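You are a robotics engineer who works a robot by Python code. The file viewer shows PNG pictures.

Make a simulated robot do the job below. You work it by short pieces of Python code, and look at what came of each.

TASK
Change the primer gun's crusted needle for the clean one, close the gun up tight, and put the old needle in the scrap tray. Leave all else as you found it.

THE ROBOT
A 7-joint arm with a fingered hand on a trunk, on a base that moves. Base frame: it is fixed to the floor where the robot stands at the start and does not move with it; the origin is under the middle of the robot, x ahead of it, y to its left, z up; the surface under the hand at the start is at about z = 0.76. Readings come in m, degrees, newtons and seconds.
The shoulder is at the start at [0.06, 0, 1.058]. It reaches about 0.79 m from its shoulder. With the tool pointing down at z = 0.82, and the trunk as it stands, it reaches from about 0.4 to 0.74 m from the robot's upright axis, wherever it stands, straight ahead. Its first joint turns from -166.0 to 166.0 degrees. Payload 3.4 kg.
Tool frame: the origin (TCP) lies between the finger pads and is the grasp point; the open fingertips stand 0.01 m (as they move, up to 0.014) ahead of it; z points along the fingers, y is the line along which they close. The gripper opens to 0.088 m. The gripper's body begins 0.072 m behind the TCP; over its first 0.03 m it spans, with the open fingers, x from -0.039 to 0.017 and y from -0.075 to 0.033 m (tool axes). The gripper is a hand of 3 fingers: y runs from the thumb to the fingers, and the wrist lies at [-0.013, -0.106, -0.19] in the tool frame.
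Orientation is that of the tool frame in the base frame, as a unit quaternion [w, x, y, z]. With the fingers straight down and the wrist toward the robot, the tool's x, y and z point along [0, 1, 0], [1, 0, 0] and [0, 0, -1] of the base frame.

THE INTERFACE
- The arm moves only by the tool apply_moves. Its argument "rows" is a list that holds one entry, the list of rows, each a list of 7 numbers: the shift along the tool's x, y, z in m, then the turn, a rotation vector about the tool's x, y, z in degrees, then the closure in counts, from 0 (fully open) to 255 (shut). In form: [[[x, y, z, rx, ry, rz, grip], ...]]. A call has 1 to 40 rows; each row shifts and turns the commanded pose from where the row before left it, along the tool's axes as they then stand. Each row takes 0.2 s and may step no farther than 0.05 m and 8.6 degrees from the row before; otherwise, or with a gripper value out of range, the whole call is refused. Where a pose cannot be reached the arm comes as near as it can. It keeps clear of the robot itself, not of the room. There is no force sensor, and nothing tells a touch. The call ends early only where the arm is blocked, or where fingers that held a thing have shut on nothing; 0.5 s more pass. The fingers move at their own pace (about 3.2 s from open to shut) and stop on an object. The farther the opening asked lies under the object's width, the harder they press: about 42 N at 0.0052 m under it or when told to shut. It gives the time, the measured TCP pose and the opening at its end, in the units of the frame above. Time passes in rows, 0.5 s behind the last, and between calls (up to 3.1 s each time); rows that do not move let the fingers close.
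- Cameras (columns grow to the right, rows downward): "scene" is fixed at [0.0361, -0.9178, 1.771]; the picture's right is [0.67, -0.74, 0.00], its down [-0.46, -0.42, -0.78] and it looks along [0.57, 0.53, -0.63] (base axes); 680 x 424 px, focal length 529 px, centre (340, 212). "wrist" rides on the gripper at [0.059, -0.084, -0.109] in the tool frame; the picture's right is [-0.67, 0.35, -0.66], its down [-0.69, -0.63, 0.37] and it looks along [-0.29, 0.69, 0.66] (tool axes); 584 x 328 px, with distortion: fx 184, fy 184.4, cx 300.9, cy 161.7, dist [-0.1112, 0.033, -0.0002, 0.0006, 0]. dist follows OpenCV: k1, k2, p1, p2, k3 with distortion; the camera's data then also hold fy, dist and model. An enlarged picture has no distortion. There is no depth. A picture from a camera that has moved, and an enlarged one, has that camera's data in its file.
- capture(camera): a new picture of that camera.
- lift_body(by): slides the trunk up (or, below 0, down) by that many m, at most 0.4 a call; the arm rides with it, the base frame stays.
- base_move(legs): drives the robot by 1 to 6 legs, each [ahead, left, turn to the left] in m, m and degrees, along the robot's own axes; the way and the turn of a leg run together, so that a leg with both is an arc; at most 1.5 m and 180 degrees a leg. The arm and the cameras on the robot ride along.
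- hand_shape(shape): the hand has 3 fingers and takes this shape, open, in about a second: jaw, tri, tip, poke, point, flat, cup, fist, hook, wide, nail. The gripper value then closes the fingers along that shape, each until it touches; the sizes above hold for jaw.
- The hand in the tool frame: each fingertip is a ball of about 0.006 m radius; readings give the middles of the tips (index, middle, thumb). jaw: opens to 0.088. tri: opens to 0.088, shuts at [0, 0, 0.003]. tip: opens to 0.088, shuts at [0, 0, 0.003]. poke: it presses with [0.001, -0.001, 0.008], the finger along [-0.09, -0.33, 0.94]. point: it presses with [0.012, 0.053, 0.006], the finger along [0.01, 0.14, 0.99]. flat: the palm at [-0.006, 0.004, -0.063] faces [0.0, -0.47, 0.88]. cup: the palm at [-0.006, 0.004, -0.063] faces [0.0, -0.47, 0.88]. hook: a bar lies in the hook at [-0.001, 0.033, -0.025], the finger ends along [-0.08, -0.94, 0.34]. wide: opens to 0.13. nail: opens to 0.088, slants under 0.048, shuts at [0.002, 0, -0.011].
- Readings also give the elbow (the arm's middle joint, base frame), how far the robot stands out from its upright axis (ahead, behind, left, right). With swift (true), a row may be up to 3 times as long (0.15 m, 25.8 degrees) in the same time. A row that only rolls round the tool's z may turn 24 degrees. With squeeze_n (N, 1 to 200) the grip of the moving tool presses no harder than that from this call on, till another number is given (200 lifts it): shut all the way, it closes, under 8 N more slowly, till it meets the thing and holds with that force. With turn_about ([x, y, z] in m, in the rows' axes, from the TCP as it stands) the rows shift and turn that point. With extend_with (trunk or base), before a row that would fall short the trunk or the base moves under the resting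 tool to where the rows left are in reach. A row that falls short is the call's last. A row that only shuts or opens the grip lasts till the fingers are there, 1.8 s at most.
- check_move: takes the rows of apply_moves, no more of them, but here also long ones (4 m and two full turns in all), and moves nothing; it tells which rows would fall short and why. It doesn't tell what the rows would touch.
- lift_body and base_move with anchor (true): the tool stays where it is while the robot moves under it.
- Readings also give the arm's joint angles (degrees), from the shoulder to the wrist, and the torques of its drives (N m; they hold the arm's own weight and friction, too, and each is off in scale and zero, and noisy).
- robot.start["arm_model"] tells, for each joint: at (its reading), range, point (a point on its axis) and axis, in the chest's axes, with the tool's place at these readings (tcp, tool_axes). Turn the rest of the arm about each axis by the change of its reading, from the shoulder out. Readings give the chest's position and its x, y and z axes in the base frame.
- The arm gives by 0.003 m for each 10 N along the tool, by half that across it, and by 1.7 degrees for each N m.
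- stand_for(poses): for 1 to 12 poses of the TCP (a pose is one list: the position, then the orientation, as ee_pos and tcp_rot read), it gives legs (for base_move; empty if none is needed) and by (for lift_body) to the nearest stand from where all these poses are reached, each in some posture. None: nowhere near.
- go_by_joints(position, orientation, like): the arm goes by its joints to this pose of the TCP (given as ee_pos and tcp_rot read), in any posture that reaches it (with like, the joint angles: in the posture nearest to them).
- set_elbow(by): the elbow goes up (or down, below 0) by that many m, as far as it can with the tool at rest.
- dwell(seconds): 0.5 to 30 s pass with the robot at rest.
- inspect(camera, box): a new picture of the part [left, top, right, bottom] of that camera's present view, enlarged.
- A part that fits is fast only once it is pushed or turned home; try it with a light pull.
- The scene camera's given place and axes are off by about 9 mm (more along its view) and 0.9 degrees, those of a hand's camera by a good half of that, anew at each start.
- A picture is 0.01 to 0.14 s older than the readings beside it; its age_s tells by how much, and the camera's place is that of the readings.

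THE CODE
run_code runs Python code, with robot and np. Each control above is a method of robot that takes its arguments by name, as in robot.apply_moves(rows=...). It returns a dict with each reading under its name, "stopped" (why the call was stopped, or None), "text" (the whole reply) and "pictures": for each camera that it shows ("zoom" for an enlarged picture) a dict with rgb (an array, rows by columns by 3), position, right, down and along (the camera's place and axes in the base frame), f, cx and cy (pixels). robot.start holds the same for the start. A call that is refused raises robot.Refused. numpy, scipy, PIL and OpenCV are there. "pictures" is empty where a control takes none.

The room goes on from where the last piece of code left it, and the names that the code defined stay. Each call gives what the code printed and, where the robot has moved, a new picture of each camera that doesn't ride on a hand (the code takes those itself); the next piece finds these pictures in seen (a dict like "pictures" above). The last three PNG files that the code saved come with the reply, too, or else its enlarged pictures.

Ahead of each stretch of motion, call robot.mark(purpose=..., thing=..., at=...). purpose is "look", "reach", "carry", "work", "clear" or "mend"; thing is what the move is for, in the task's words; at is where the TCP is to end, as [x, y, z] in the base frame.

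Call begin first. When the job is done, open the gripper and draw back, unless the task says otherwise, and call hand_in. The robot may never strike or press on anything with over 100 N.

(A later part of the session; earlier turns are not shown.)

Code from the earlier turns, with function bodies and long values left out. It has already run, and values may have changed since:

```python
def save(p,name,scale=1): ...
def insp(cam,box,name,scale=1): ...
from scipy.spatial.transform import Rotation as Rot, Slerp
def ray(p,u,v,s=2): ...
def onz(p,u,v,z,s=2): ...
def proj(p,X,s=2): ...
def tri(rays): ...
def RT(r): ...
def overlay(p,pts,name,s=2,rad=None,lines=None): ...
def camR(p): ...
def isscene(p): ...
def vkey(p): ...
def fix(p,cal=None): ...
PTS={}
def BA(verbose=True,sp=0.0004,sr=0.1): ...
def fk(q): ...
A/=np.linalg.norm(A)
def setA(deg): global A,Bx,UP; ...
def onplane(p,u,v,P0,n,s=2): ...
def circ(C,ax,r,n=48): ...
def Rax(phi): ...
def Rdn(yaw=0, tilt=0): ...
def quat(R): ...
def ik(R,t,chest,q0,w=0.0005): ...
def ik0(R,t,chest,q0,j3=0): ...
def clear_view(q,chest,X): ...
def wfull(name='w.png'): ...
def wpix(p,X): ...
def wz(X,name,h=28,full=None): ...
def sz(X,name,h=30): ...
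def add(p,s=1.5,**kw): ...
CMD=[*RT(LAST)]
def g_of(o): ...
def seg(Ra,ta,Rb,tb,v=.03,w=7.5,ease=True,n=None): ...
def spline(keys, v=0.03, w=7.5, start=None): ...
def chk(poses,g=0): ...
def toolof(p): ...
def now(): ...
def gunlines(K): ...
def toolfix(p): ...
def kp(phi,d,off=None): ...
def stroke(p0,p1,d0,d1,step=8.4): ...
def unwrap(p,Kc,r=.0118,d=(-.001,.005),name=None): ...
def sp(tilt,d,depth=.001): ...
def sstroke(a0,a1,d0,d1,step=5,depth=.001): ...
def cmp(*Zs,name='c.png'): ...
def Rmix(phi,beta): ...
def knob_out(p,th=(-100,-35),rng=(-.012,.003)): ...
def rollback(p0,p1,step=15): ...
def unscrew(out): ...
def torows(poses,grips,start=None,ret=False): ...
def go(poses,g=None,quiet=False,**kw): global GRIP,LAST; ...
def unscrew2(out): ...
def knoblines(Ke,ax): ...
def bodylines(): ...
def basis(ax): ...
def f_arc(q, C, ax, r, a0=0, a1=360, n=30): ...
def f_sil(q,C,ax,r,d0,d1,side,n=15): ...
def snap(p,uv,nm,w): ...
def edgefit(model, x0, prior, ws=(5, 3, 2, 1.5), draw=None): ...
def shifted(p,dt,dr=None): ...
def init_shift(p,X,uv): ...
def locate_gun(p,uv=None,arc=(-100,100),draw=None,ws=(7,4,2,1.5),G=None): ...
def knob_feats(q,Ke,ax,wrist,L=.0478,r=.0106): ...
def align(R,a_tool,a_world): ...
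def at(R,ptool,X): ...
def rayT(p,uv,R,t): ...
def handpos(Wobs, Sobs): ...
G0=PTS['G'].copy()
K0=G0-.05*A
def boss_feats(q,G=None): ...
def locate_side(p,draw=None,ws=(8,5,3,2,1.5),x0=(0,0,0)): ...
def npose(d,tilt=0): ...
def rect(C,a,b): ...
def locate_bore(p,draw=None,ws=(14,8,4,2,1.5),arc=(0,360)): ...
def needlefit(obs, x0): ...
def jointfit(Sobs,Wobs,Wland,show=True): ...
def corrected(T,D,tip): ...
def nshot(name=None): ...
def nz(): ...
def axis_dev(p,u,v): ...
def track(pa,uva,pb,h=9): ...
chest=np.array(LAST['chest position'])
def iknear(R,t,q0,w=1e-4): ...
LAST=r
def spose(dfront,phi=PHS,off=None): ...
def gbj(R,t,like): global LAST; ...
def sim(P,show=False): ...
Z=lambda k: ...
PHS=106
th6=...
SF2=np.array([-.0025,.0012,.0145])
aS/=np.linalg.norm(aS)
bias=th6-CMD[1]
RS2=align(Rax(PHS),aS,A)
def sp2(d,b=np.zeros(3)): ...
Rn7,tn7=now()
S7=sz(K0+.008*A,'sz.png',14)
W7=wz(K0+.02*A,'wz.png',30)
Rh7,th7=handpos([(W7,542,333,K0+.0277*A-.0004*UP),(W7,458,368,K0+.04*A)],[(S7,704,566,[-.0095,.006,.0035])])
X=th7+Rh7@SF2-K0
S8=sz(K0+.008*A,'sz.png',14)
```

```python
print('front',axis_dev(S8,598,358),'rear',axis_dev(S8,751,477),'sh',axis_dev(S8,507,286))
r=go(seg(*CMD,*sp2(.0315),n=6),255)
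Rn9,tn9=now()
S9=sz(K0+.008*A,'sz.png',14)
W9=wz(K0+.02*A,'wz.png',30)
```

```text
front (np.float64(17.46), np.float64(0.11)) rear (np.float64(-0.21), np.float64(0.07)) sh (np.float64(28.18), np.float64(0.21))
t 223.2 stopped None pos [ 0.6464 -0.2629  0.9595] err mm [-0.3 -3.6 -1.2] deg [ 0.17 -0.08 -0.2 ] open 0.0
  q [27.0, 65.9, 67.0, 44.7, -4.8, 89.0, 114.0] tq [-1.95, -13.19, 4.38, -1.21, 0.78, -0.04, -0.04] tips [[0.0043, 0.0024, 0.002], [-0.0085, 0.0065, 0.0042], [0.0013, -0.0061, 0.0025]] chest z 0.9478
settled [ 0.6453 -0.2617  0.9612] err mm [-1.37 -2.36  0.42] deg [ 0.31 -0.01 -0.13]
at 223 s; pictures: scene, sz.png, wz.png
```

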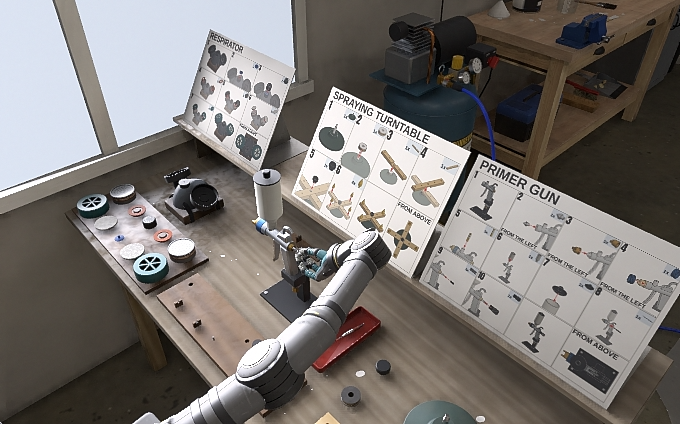

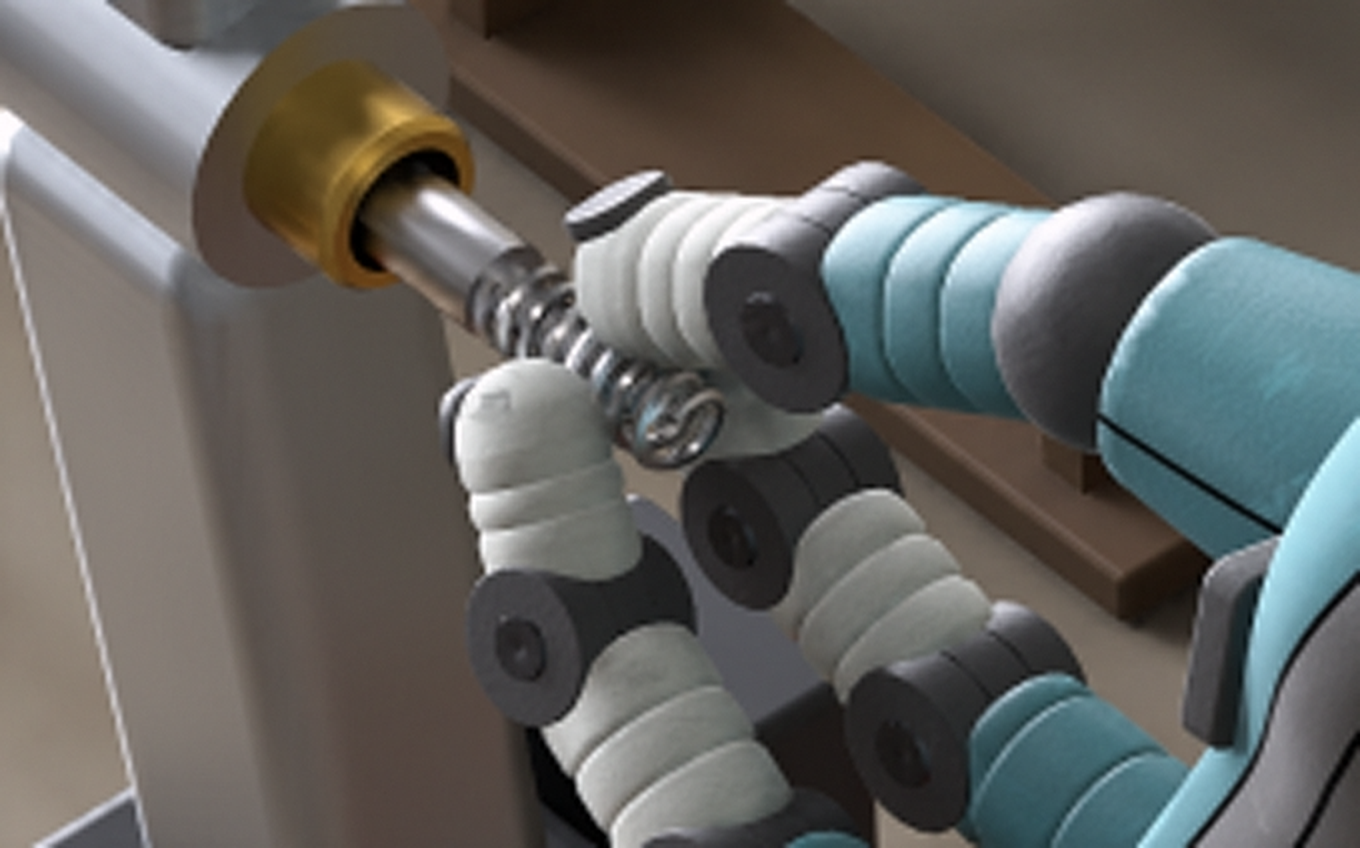

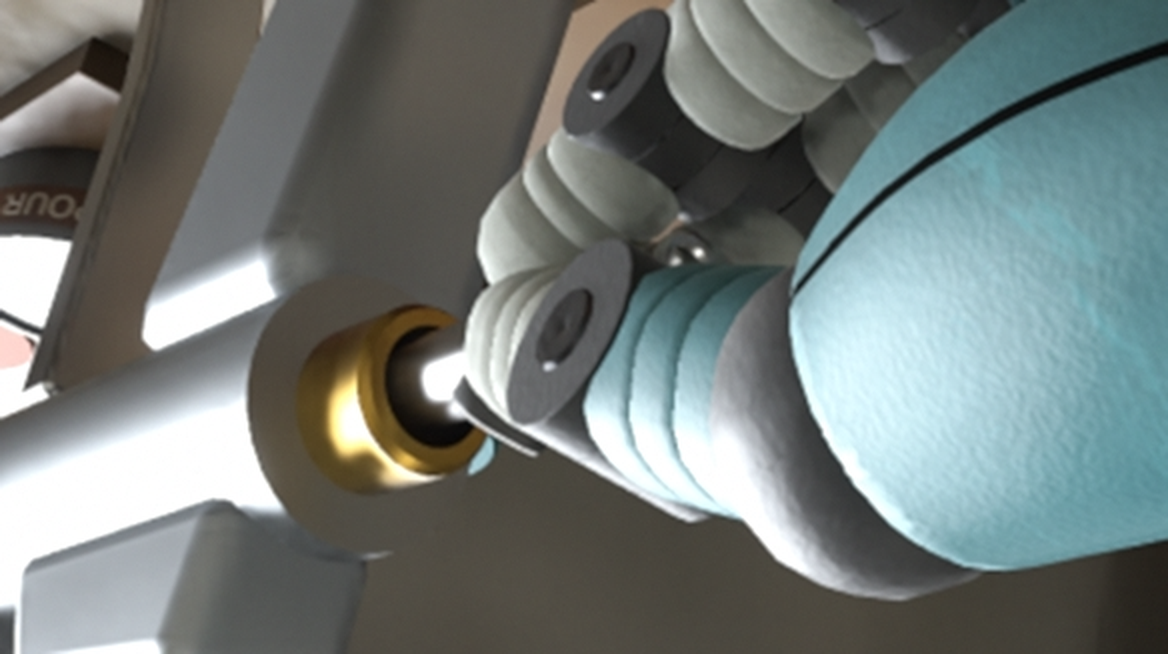

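```python
print('rear',axis_dev(S9,680,425),'sh',axis_dev(S9,507,287))
robot.mark(purpose='clear',thing='needle spring',at=[float(v) for v in sp2(-.012)[1]])
P=[tuple(CMD)]*2+seg(*CMD,*sp2(-.012),v=.013)
r=go(P,[g_of(.022)]*2+[g_of(.038)]*(len(P)-2),squeeze_n=15)
S10=sz(K0+.018*A,'sz.png',14)
W10=wz(K0+.02*A,'wz.png',28)
Rk=Rdn(55); tk=np.array([.4728,-.2853,.85])
m=Slerp([0,1],Rot.from_matrix([CMD[0],Rk])); print(np.degrees(Rot.from_matrix(CMD[0].T@Rk).magnitude()))
P=spline([(m(.85).as_matrix(),tk+np.array([.01,0,.035])),(Rk,tk)],v=.028,w=8.3); o=sim(P,True)
q=np.array(LAST['joint angles']); q1,e=iknear(Rk,tk,np.array([74.6, 4.8, 82.6, 128.5, 43.7, 30.0, -77.2]))
for a in np.linspace(0,1,11):
    R,t,e_,w_=fk(q+(q1-q)*a); print(round(a,1),np.round(t+chest,3),np.round(R[:,2],2),np.round(w_[3]+chest,2))
```

```text
rear (np.float64(7.78), np.float64(-0.1)) sh (np.float64(28.13), np.float64(0.15))
t 225.7 stopped None pos [ 0.6436 -0.3027  0.9589] err mm [ 0.4 -0.  -1.9] deg [ 0.17 -0.08 -0.2 ] open 0.0366
  q [31.0, 67.0, 68.9, 43.3, -6.6, 93.2, 112.1] tq [0.28, -13.31, 3.91, -2.26, 0.48, 0.07, -0.08] tips [[0.0051, 0.0254, 0.0031], [-0.009, 0.0244, 0.0032], [0.0001, -0.0255, 0.0031]] chest z 0.9469
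163.87520229621992
[ 0.636 -0.302  0.961] [ 32.  66.  69.  46.  -8.  93. 109.] [ 0.34 -0.51  1.04]
[ 0.622 -0.3    0.96 ] [ 34.  64.  71.  50. -10.  92. 102.] [ 0.34 -0.52  1.05]
[ 0.609 -0.298  0.959] [ 36.  63.  72.  54. -12.  91.  95.] [ 0.33 -0.52  1.06]
[ 0.596 -0.297  0.957] [ 38.  62.  73.  58. -14.  90.  89.] [ 0.33 -0.53  1.06]
[ 0.584 -0.295  0.954] [ 39.  60.  75.  63. -16.  89.  83.] [ 0.32 -0.53  1.07]
[ 0.572 -0.294  0.951] [ 41.  59.  77.  67. -19.  87.  77.] [ 0.31 -0.54  1.07]
[ 0.561 -0.292  0.947] [ 43.  58.  78.  71. -21.  85.  71.] [ 0.31 -0.54  1.08]
[ 0.551 -0.291  0.943] [ 45.  57.  80.  75. -23.  83.  65.] [ 0.3  -0.55  1.08]
[ 0.541 -0.29   0.938] [ 47.  56.  82.  79. -26.  80.  60.] [ 0.29 -0.55  1.09]
[ 0.532 -0.289  0.933] [ 50.  55.  85.  83. -28.  77.  55.] [ 0.29 -0.55  1.09]
[ 0.524 -0.288  0.928] [ 52.  55.  87.  88. -31.  75.  50.] [ 0.28 -0.56  1.1 ]
[ 0.516 -0.287  0.922] [ 54.  54.  89.  92. -34.  72.  45.] [ 0.27 -0.56  1.1 ]
[ 0.509 -0.287  0.916] [ 57.  54.  92.  97. -37.  69.  40.] [ 0.27 -0.57  1.1 ]
[ 0.502 -0.286  0.909] [ 59.  54.  94. 101. -40.  66.  36.] [ 0.26 -0.57  1.1 ]
[ 0.496 -0.286  0.903] [ 61.  55.  96. 105. -43.  62.  32.] [ 0.25 -0.58  1.1 ]
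[ 0.49  -0.285  0.896] [ 64.  55.  98. 110. -47.  59.  27.] [ 0.24 -0.59  1.1 ]
[ 0.485 -0.285  0.889] [ 66.  56. 100. 114. -50.  56.  23.] [ 0.24 -0.59  1.1 ]
[ 0.481 -0.285  0.881] [ 68.  57. 101. 118. -54.  53.  19.] [ 0.23 -0.6   1.09]
[ 0.477 -0.285  0.87 ] [ 70.  58. 102. 123. -58.  49.  15.] [ 0.23 -0.61  1.09]
[ 0.474 -0.285  0.857] [ 72.  60. 101. 127. -63.  45.  11.] [ 0.22 -0.61  1.08]
[ 0.473 -0.285  0.85 ] [ 73.  60. 101. 129. -66.  42.   9.] [ 0.22 -0.61  1.08]
0.0 [ 0.645 -0.306  0.961] [ 0.03  1.   -0.04] [ 0.35 -0.51  1.04]
0.1 [ 0.625 -0.286  1.009] [-0.16  0.99  0.02] [ 0.33 -0.52  1.07]
0.2 [ 0.599 -0.267  1.043] [-0.33  0.94 -0.01] [ 0.31 -0.52  1.09]
0.3 [ 0.571 -0.249  1.062] [-0.45  0.88 -0.11] [ 0.28 -0.52  1.12]
0.4 [ 0.545 -0.231  1.065] [-0.52  0.81 -0.26] [ 0.26 -0.52  1.14]
0.5 [ 0.524 -0.217  1.053] [-0.53  0.73 -0.43] [ 0.24 -0.51  1.16]
0.6 [ 0.508 -0.209  1.028] [-0.47  0.64 -0.6 ] [ 0.22 -0.49  1.18]
0.7 [ 0.497 -0.209  0.992] [-0.38  0.53 -0.76] [ 0.2  -0.48  1.19]
0.8 [ 0.49  -0.22   0.948] [-0.25  0.39 -0.89] [ 0.18 -0.45  1.2 ]
0.9 [ 0.483 -0.245  0.899] [-0.12  0.21 -0.97] [ 0.16 -0.43  1.21]
1.0 [ 0.473 -0.285  0.85 ] [-0. -0. -1.] [ 0.15 -0.4   1.21]
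at 226 s; pictures: scene, sz.png, wz.png
```

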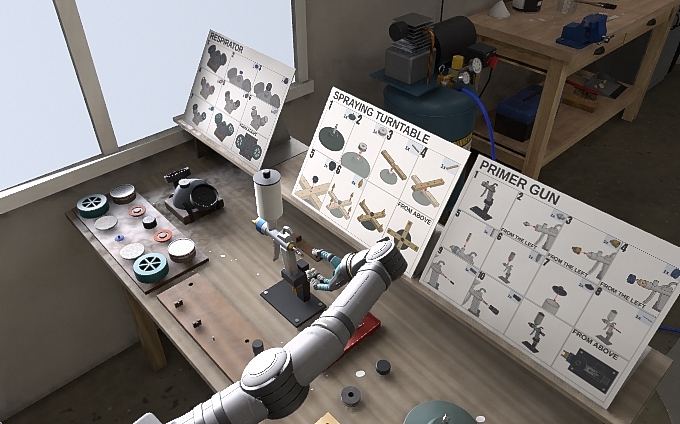

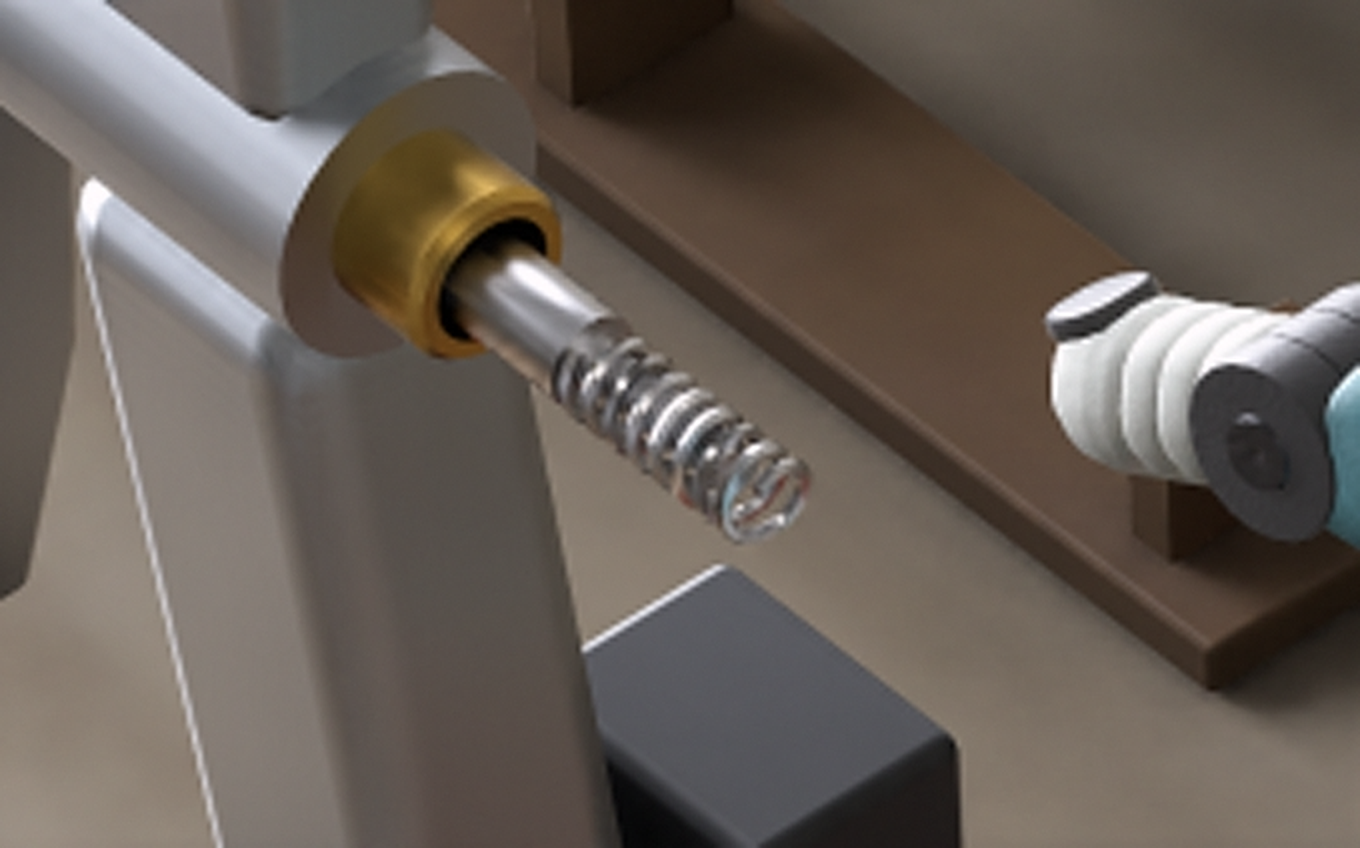

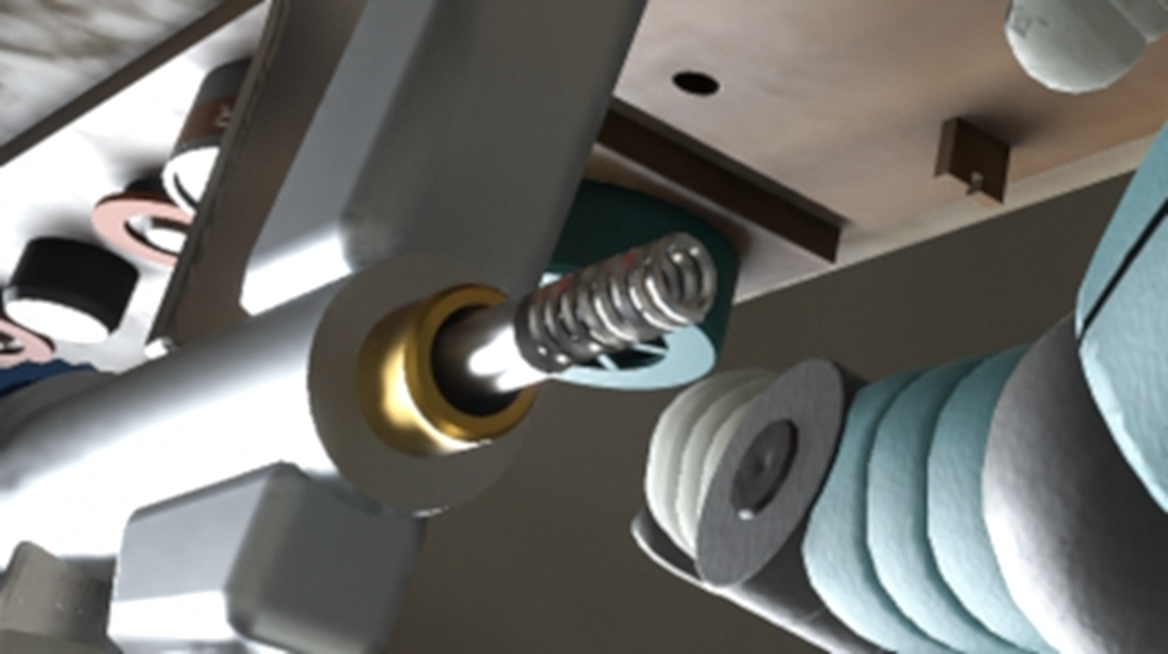

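```python
print('rear',axis_dev(S10,765,497))
robot.mark(purpose='reach',thing='rear knob of the primer gun',at=[.4728,-.2853,.813])
try:
    r=gbj(Rk,tk,q1)
    Rn,tn=now()
    S11=sz(PTS['pegbase']+np.array([0,0,.045]),'sz.png',28)
    W11=wz(PTS['pegbase']+np.array([0,0,.035]),'wz.png',45)
except robot.Refused as ex: print(ex)
```

```text
rear (np.float64(7.87), np.float64(-0.35))
229.2 None [0.4713, -0.2846, 0.8501] [69.4, -0.3, 76.0, 128.9, 50.4, 32.9, -82.4] [[0.0051, 0.0254, 0.0031], [-0.009, 0.0244, 0.0032], [0.0001, -0.0255, 0.0031]] [0.1527, -0.4049, 1.2081]
settled [ 0.4725 -0.2867  0.8501] err mm [-0.34 -1.42  0.13] deg [-0.09 -0.04  0.23]
at 229 s; pictures: scene, sz.png, wz.png
```

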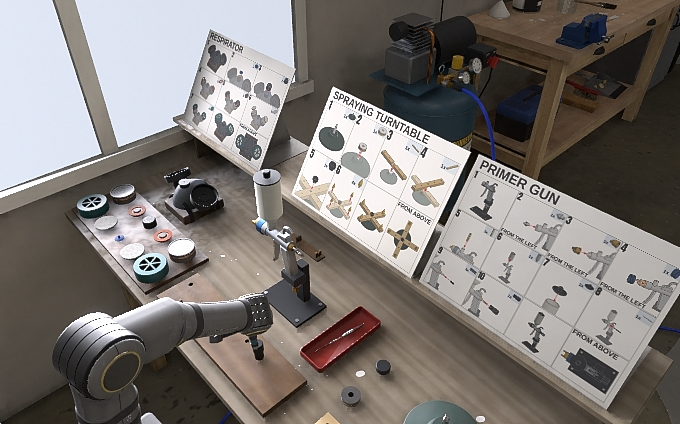

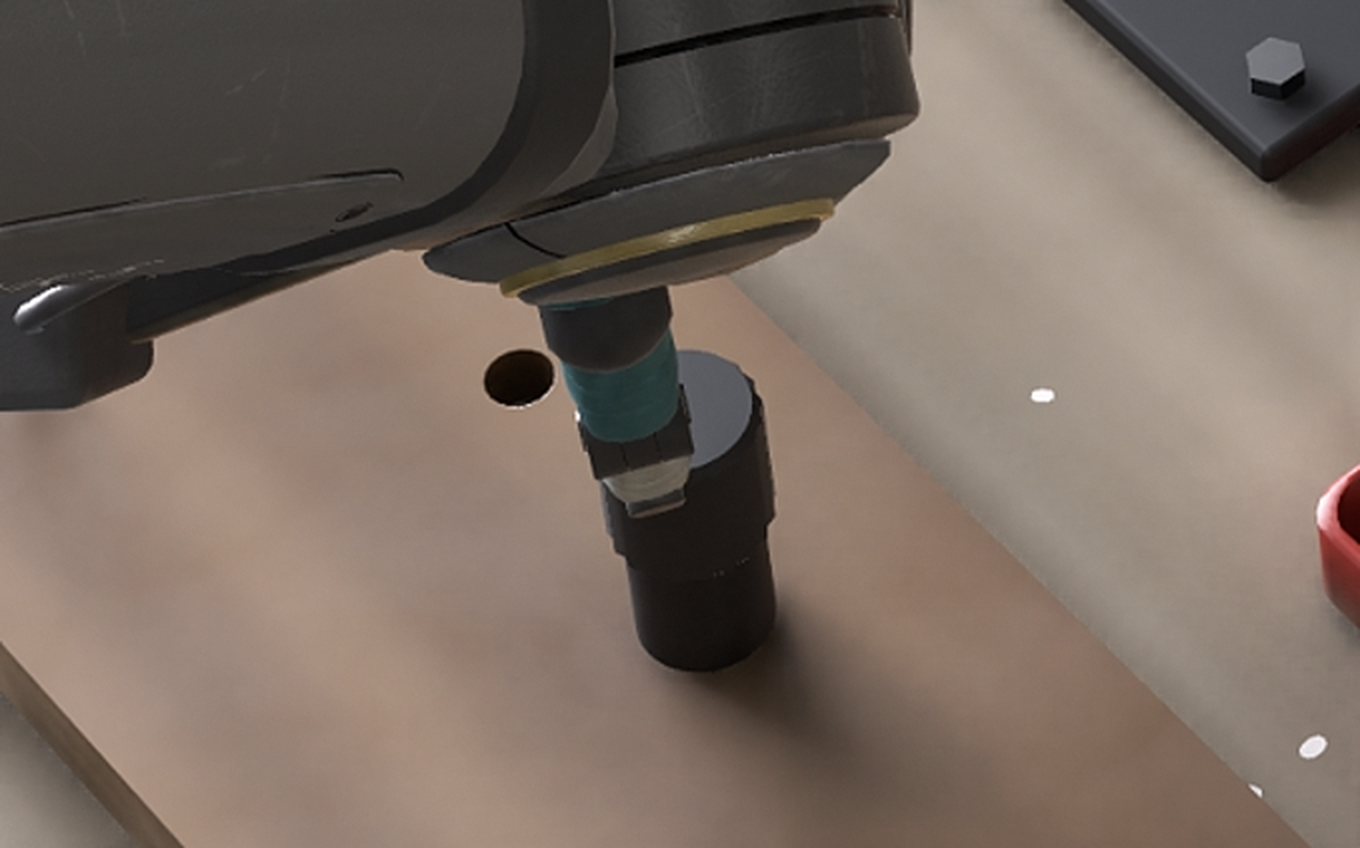

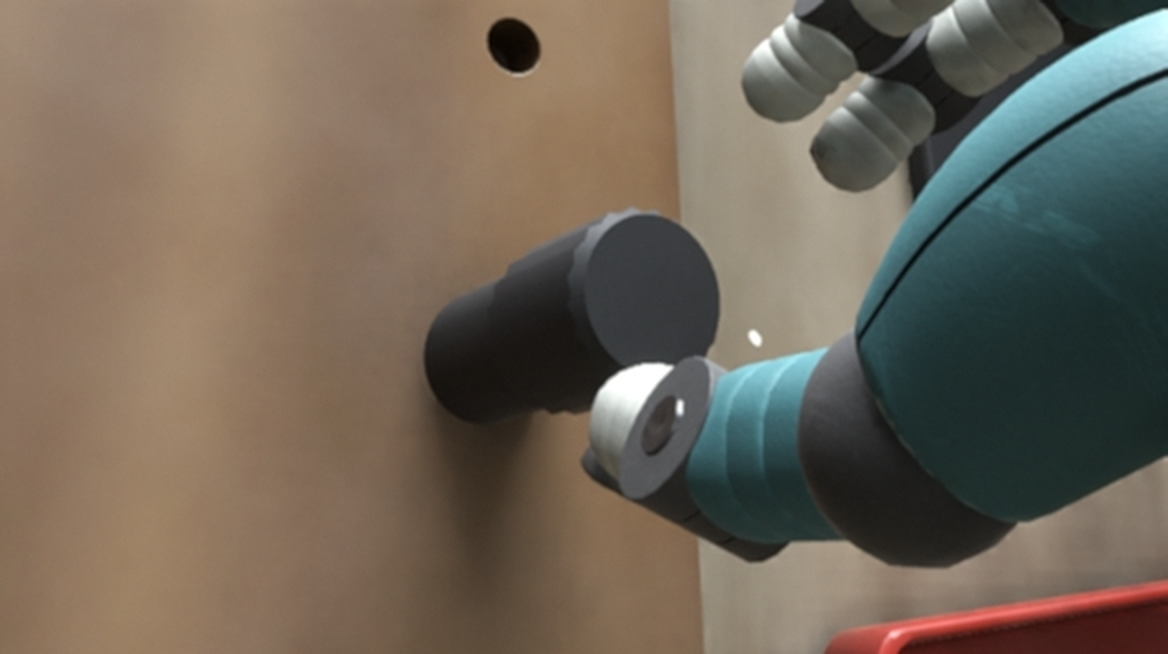

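```python
def m(x):
    Ke=np.array([x[0],x[1],x[2]]); qs=fix(S11); qw=shifted(W11,x[3:6]); ax=-UP
    return [(S11,qs,[f_arc(qs,Ke+.0478*ax,ax,.0106,-85,85),f_sil(qs,Ke,ax,.0106,.036,.046,1),f_sil(qs,Ke,ax,.0106,.036,.046,-1),f_arc(qs,Ke,ax,.0106,-170,-20)]),
            (W11,qw,[f_arc(qw,Ke+.0478*ax,ax,.0106,-85,85),f_arc(qw,Ke,ax,.0106,-40,210,50),f_arc(qw,PTS['hole1'],UP,x[6],0,360,30)])]
x,sd=edgefit(m,[.4753,-.2872,.8238,0,0,0,.005],[.002,.002,.0003,.001,.001,.001,.0005],ws=(10,7,4,2,1.5),draw=['o.png','o2.png']); print(x,sd)
KE=x[:3]; th=tn+x[3:6]; print(th-CMD[1],Rn.T@(KE-th))
```

```text
[ 0.4756 -0.2868  0.8234 -0.0005  0.0007 -0.0001  0.0051] [0.0001 0.0001 0.0002 0.0002 0.0001 0.0003 0.    ]
[-0.0009 -0.0008  0.0001] [-0.0032  0.0018  0.0266]
at 229 s; pictures: o.png, o2.png
```

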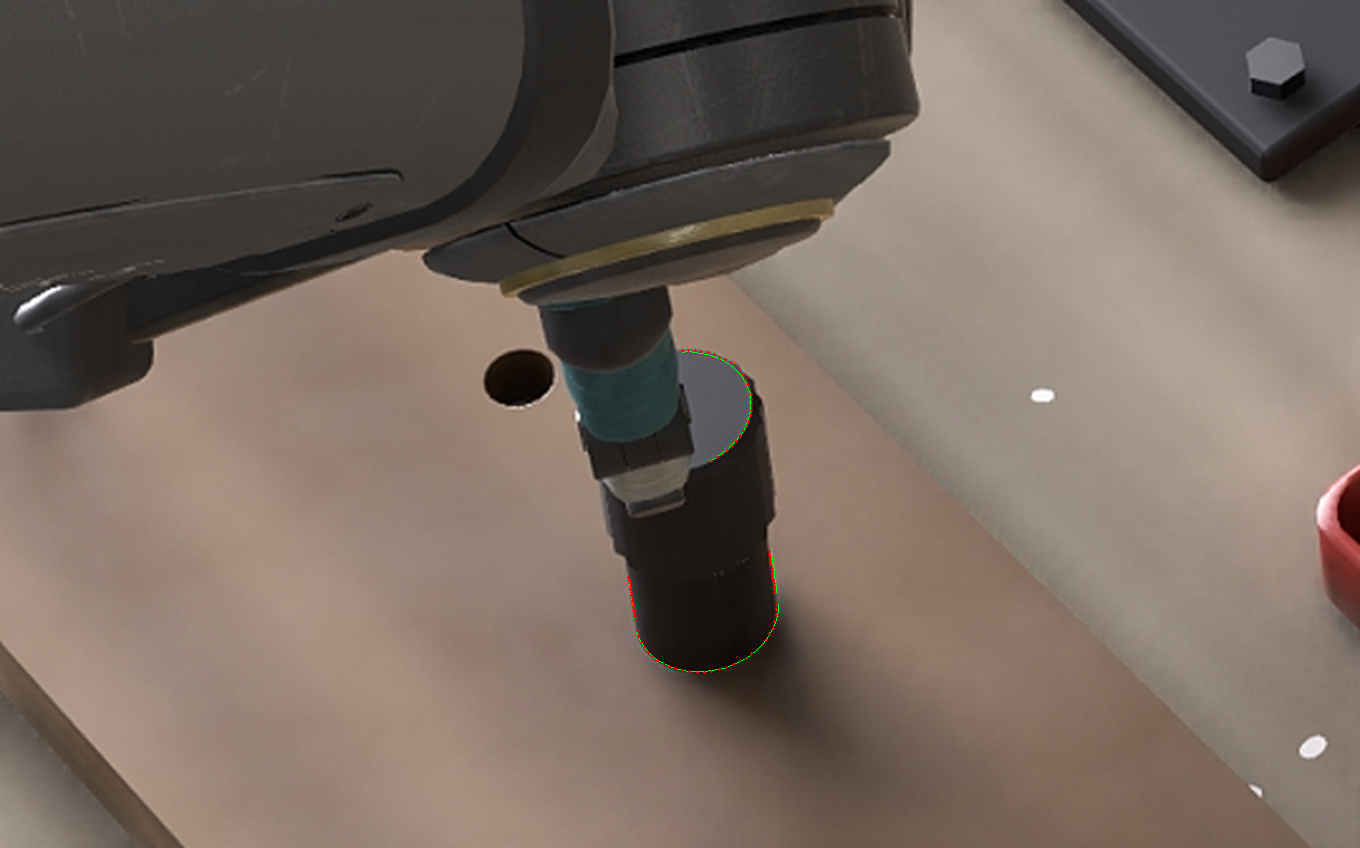

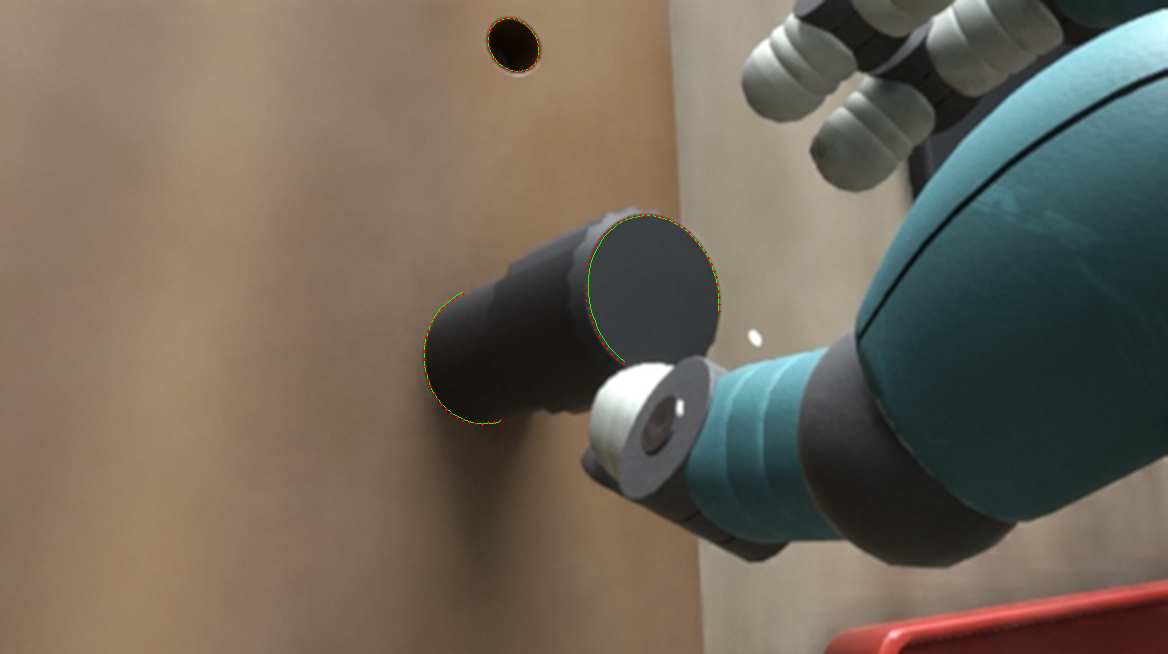

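```python
tg=KE-Rk@np.array([-.002,.0003,-.010])+np.array([.0005,0,-.0005])
robot.mark(purpose='reach',thing='rear knob of the primer gun',at=[float(v) for v in tg])
P=seg(*CMD,Rk,tg,v=.012)+[(Rk,tg)]*3
r=go(P,[g_of(.036)]*(len(P)-2)+[255]*2,squeeze_n=15)
Rn,tn=now()
W12=wz(KE-.015*UP,'wz.png',40)
S12=sz(KE-.015*UP,'sz.png',22)
```

```text
t 232.5 stopped None pos [ 0.4741 -0.2848  0.812 ] err mm [-0.3  0.9 -0.9] deg [0.   0.   0.18] open 0.0175
  q [58.2, 14.1, 68.0, 130.5, 36.3, 20.1, -75.9] tq [-0.14, -3.46, 1.51, -4.19, 0.16, 0.02, 0.0] tips [[0.0052, 0.014, 0.0036], [-0.0088, 0.0148, 0.0043], [0.0003, -0.0153, 0.002]] chest z 0.9466
settled [ 0.4741 -0.2853  0.8127] err mm [-0.31  0.39 -0.18] deg [ 0.03 -0.    0.21]
at 233 s; pictures: scene, wz.png, sz.png
```

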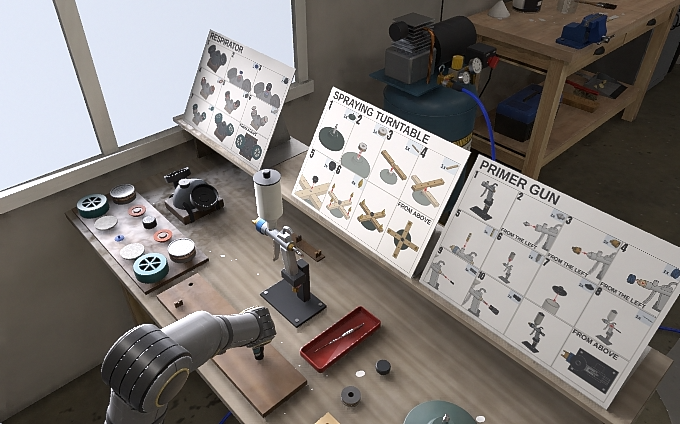

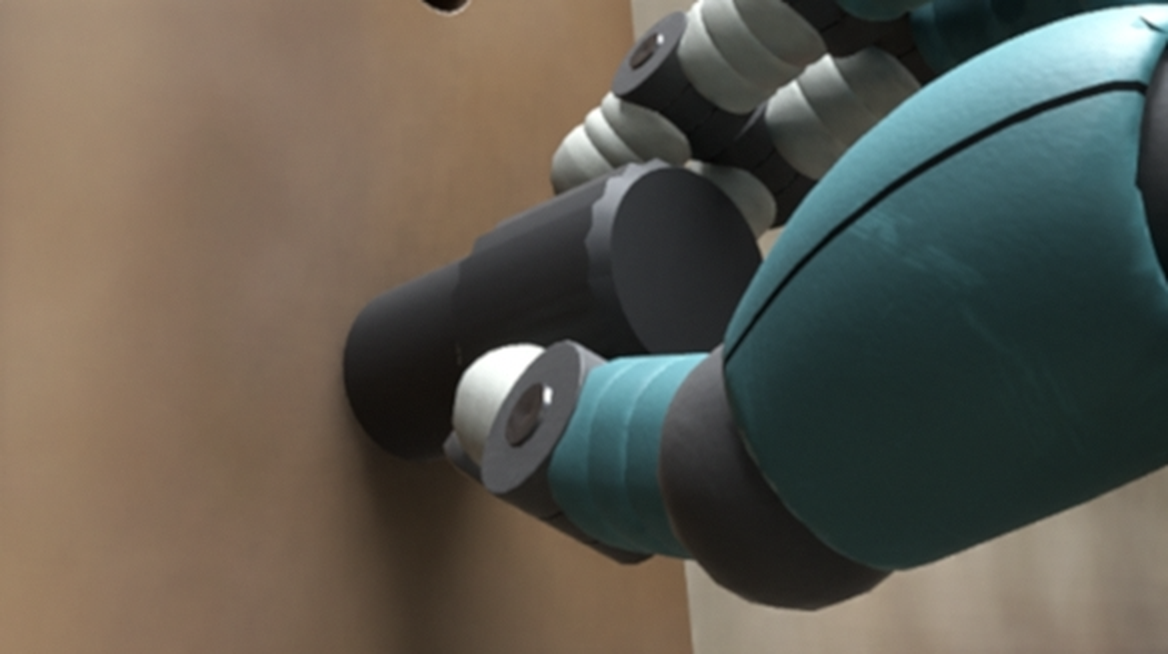

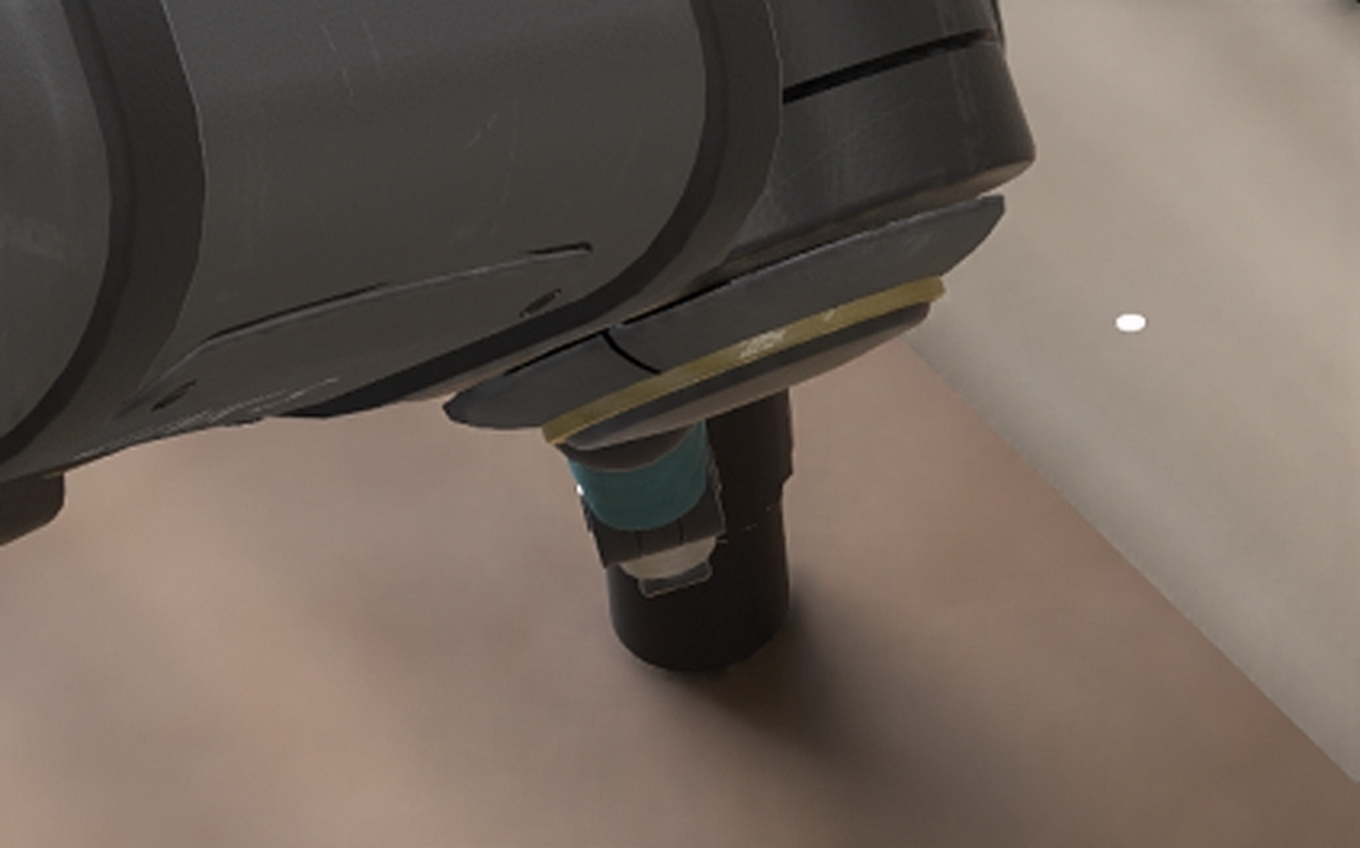

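```python
Re,te=kp(-65,-.038,np.array([-.002,.001,0]))
m=Slerp([0,1],Rot.from_matrix([Rk,Re]))
t0=CMD[1].copy()
P=[(Rk,t0+UP*h) for h in (.004,.012,.024)]
P+=spline([(m(.08).as_matrix(),t0+np.array([.002,0,.048])),(m(.55).as_matrix(),np.array([.55,-.315,.925])),(m(.95).as_matrix(),te-.014*A-.008*Bx),(Re,te)],v=.028,w=7.5,start=P[-1])
print(len(P)); c=chk(P,255); o=sim(P); print(np.round(o[-1],2))
for R,t in P:
    X=t+R@np.array([0,0,.038]); print(np.round(X,3),np.round([(X-K0)@Bx,(X-K0)@A],3))
if 'every row is in reach' in c['text'] and o[:,9].min()>.88:
    robot.mark(purpose='carry',thing='rear knob of the primer gun',at=[float(v) for v in kp(-65,.006)[1]])
    r=go(P,255); print(r['elbow'])
    Rn,tn=now()
    S13=sz(K0+.0*A,'sz.png',24)
    W13=wz(K0-.005*A,'wz.png',45)
```

```text
17
every row is in reach
fingertips at the last pose, as now bent (base frame): [[0.638, -0.311, 0.975], [0.651, -0.311, 0.97], [0.63, -0.311, 0.946]]
[  48.22   77.81   60.2    79.63   71.55   72.42 -108.9     0.31   -0.58    0.99]
[ 0.474 -0.286  0.779] [-0.166 -0.023]
[ 0.474 -0.286  0.787] [-0.166 -0.023]
[ 0.474 -0.286  0.799] [-0.166 -0.023]
[ 0.475 -0.283  0.812] [-0.165 -0.021]
[ 0.479 -0.279  0.831] [-0.162 -0.016]
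[ 0.488 -0.278  0.845] [-0.153 -0.014]
[ 0.5   -0.279  0.858] [-0.142 -0.014]
[ 0.514 -0.281  0.87 ] [-0.127 -0.015]
[ 0.529 -0.284  0.882] [-0.112 -0.017]
[ 0.544 -0.286  0.893] [-0.096 -0.018]
[ 0.559 -0.286  0.905] [-0.082 -0.017]
[ 0.573 -0.287  0.917] [-0.068 -0.016]
[ 0.588 -0.288  0.93 ] [-0.053 -0.016]
[ 0.603 -0.289  0.942] [-0.037 -0.016]
[ 0.618 -0.289  0.952] [-0.022 -0.015]
[ 0.633 -0.288  0.958] [-0.008 -0.013]
[ 0.64  -0.276  0.96 ] [-0.002 -0.   ]
t 236.4 stopped None pos [ 0.6362 -0.3149  0.96  ] err mm [-0.2 -1.  -0.2] deg [-0.09 -0.07 -0.18] open 0.0177
  q [52.3, 86.4, 70.4, 79.2, 59.3, 65.5, -105.3] tq [-0.51, -11.18, 6.15, -0.89, 0.46, 0.52, -0.02] tips [[0.0052, 0.014, 0.0036], [-0.0108, 0.0157, 0.0034], [0.0003, -0.0153, 0.002]] chest z 0.9477
[0.3048, -0.5981, 0.9559]
settled [ 0.6372 -0.3155  0.9605] err mm [ 0.84 -1.65  0.35] deg [ 0.04 -0.1   0.02]
at 236 s; pictures: scene, sz.png, wz.png
```

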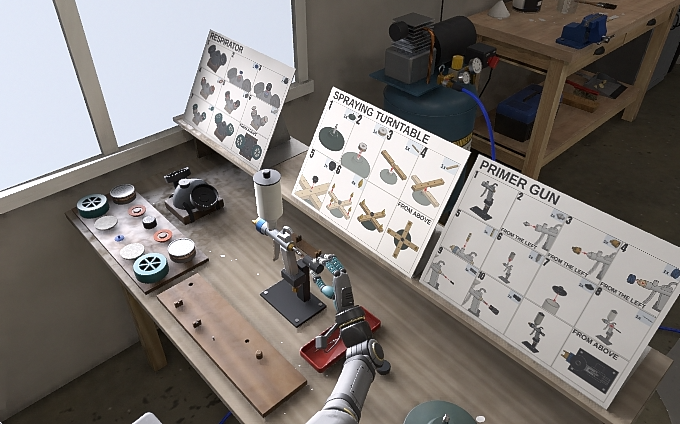

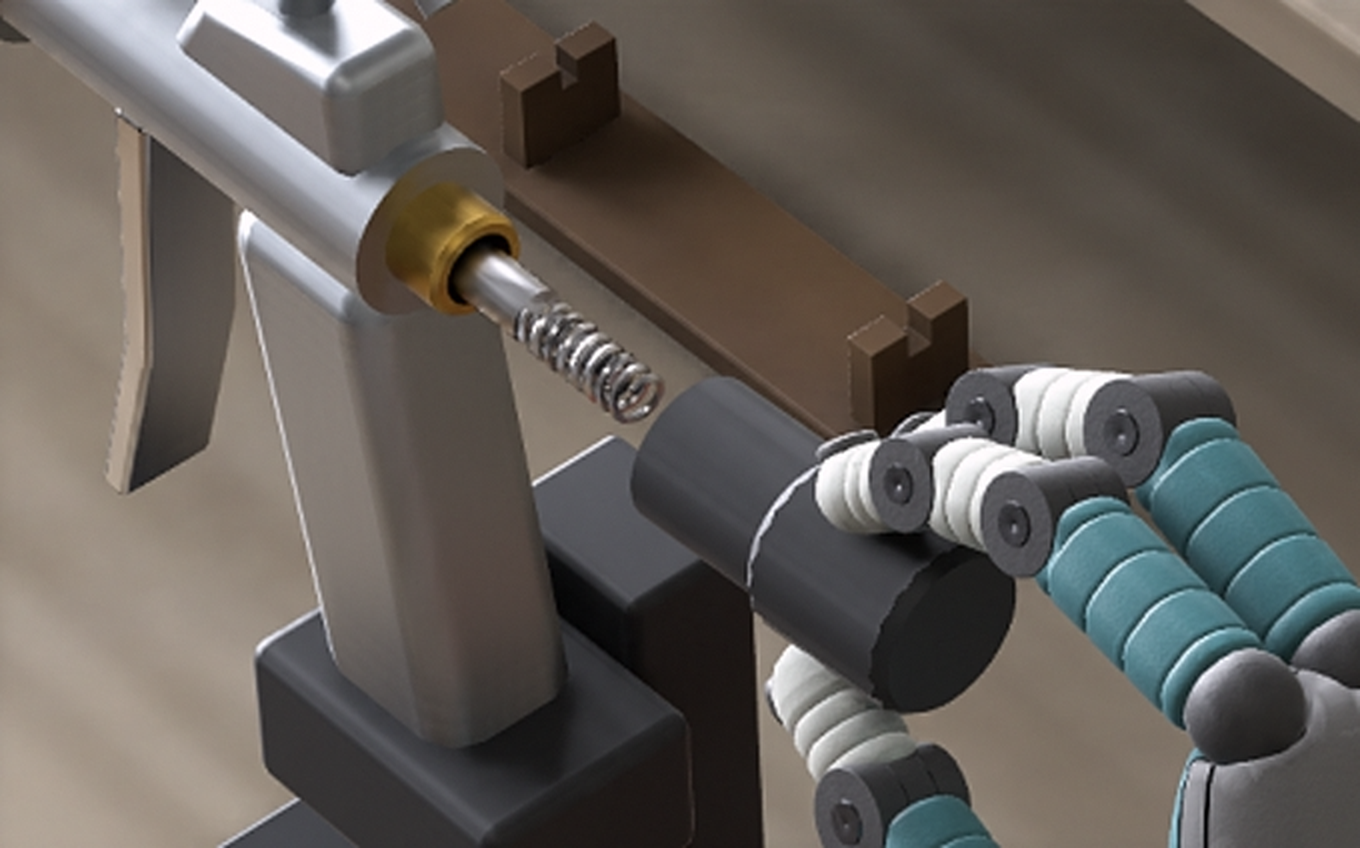

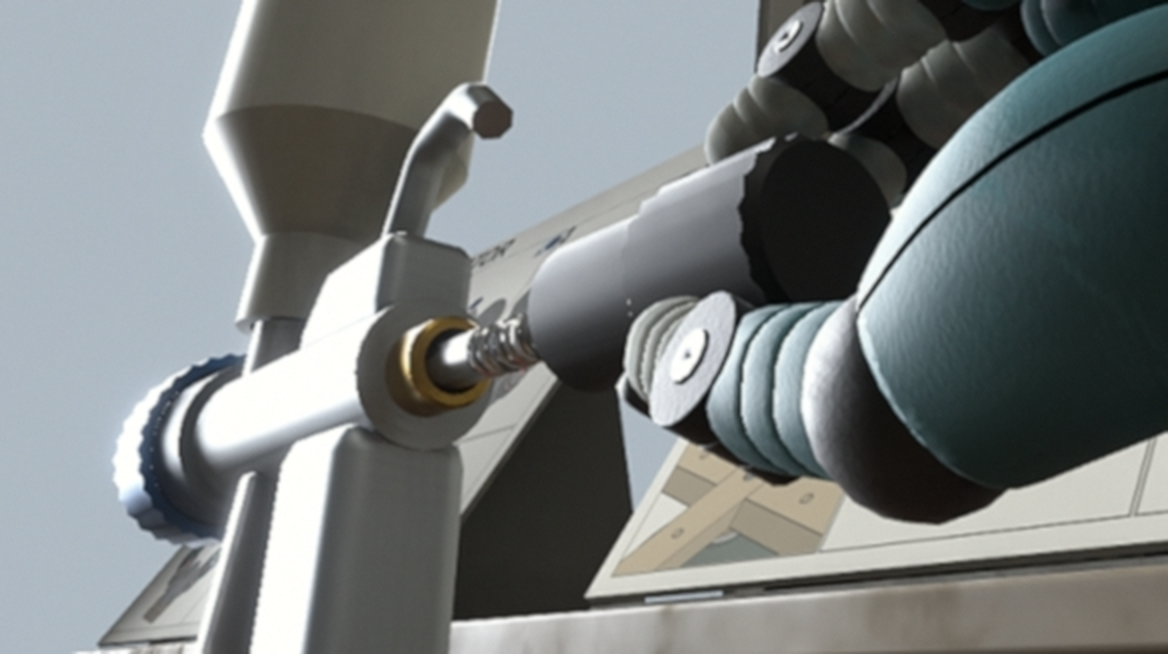

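```python
def gfv(X): return np.round(np.array([X@Bx,X@A,X@UP])*1e3,2)
def fitknob(S,W,dm,ws=(10,7,4,2,1.5),x0=None,gun=True):
    def pose(x):
        M=K0+x[0]*Bx+x[1]*A+x[2]*UP; ax=A+x[3]*Bx+x[4]*UP; ax/=np.linalg.norm(ax); return M-.0478*ax,ax
    def m(x):
        Ke,ax=pose(x); qs=fix(S); qw=shifted(W,x[5:8]); r=.0106
        fs=[f_arc(qs,Ke+.0478*ax,ax,r,-85,85),f_sil(qs,Ke,ax,r,.033,.046,1),f_sil(qs,Ke,ax,r,.03,.046,-1),f_arc(qs,Ke,ax,r,150,265,40)]
        fw=[f_arc(qw,Ke+.0478*ax,ax,r,-85,85),f_sil(qw,Ke,ax,r,.03,.046,1,14),f_arc(qw,Ke+.002*ax,ax,.0119,-25,75,40),f_arc(qw,Ke,ax,r,110,160,20)]
        if gun: fw.append(f_arc(qw,G0,A,.01245,-85,85,40))
        return [(S,qs,fs),(W,qw,fw)]
    x,sd=edgefit(m,[0,dm,0,0,0,0,0,0] if x0 is None else x0,[.002,.002,.002,.05,.05,.001,.001,.001],ws=ws,draw=['o.png','o2.png'])
    R,t=toolof(W); t=t+x[5:8]; Ke,ax=pose(x)
    print('mouth',np.round(x[:3]*1e3,2),'lean deg',np.round(np.degrees(x[3:5]),2),'sd',np.round(sd[:3]*1e3,2),np.round(np.degrees(sd[3:5]),2),'hand-cmd',gfv(t-CMD[1]),'shift',gfv(x[5:8]))
    mt=R.T@(Ke+.0478*ax-t); at_=R.T@ax; print('in tool mouth',mt,'axis',at_,'end',R.T@(Ke-t))
    return x,R,t,mt,at_
F13=fitknob(S13,W13,-.002)
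```

```text
mouth [-0.77 -3.5  -1.41] lean deg [-1.48  0.05] sd [0.04 0.05 0.05] [0.07 0.07] hand-cmd [-0.05 -1.52 -0.84] shift [-1.02  0.05 -1.18]
in tool mouth [-0.0017  0.0002  0.036 ] axis [ 0.023  -0.0106  0.9997] end [-0.0028  0.0007 -0.0118]
at 236 s; pictures: o.png, o2.png
```

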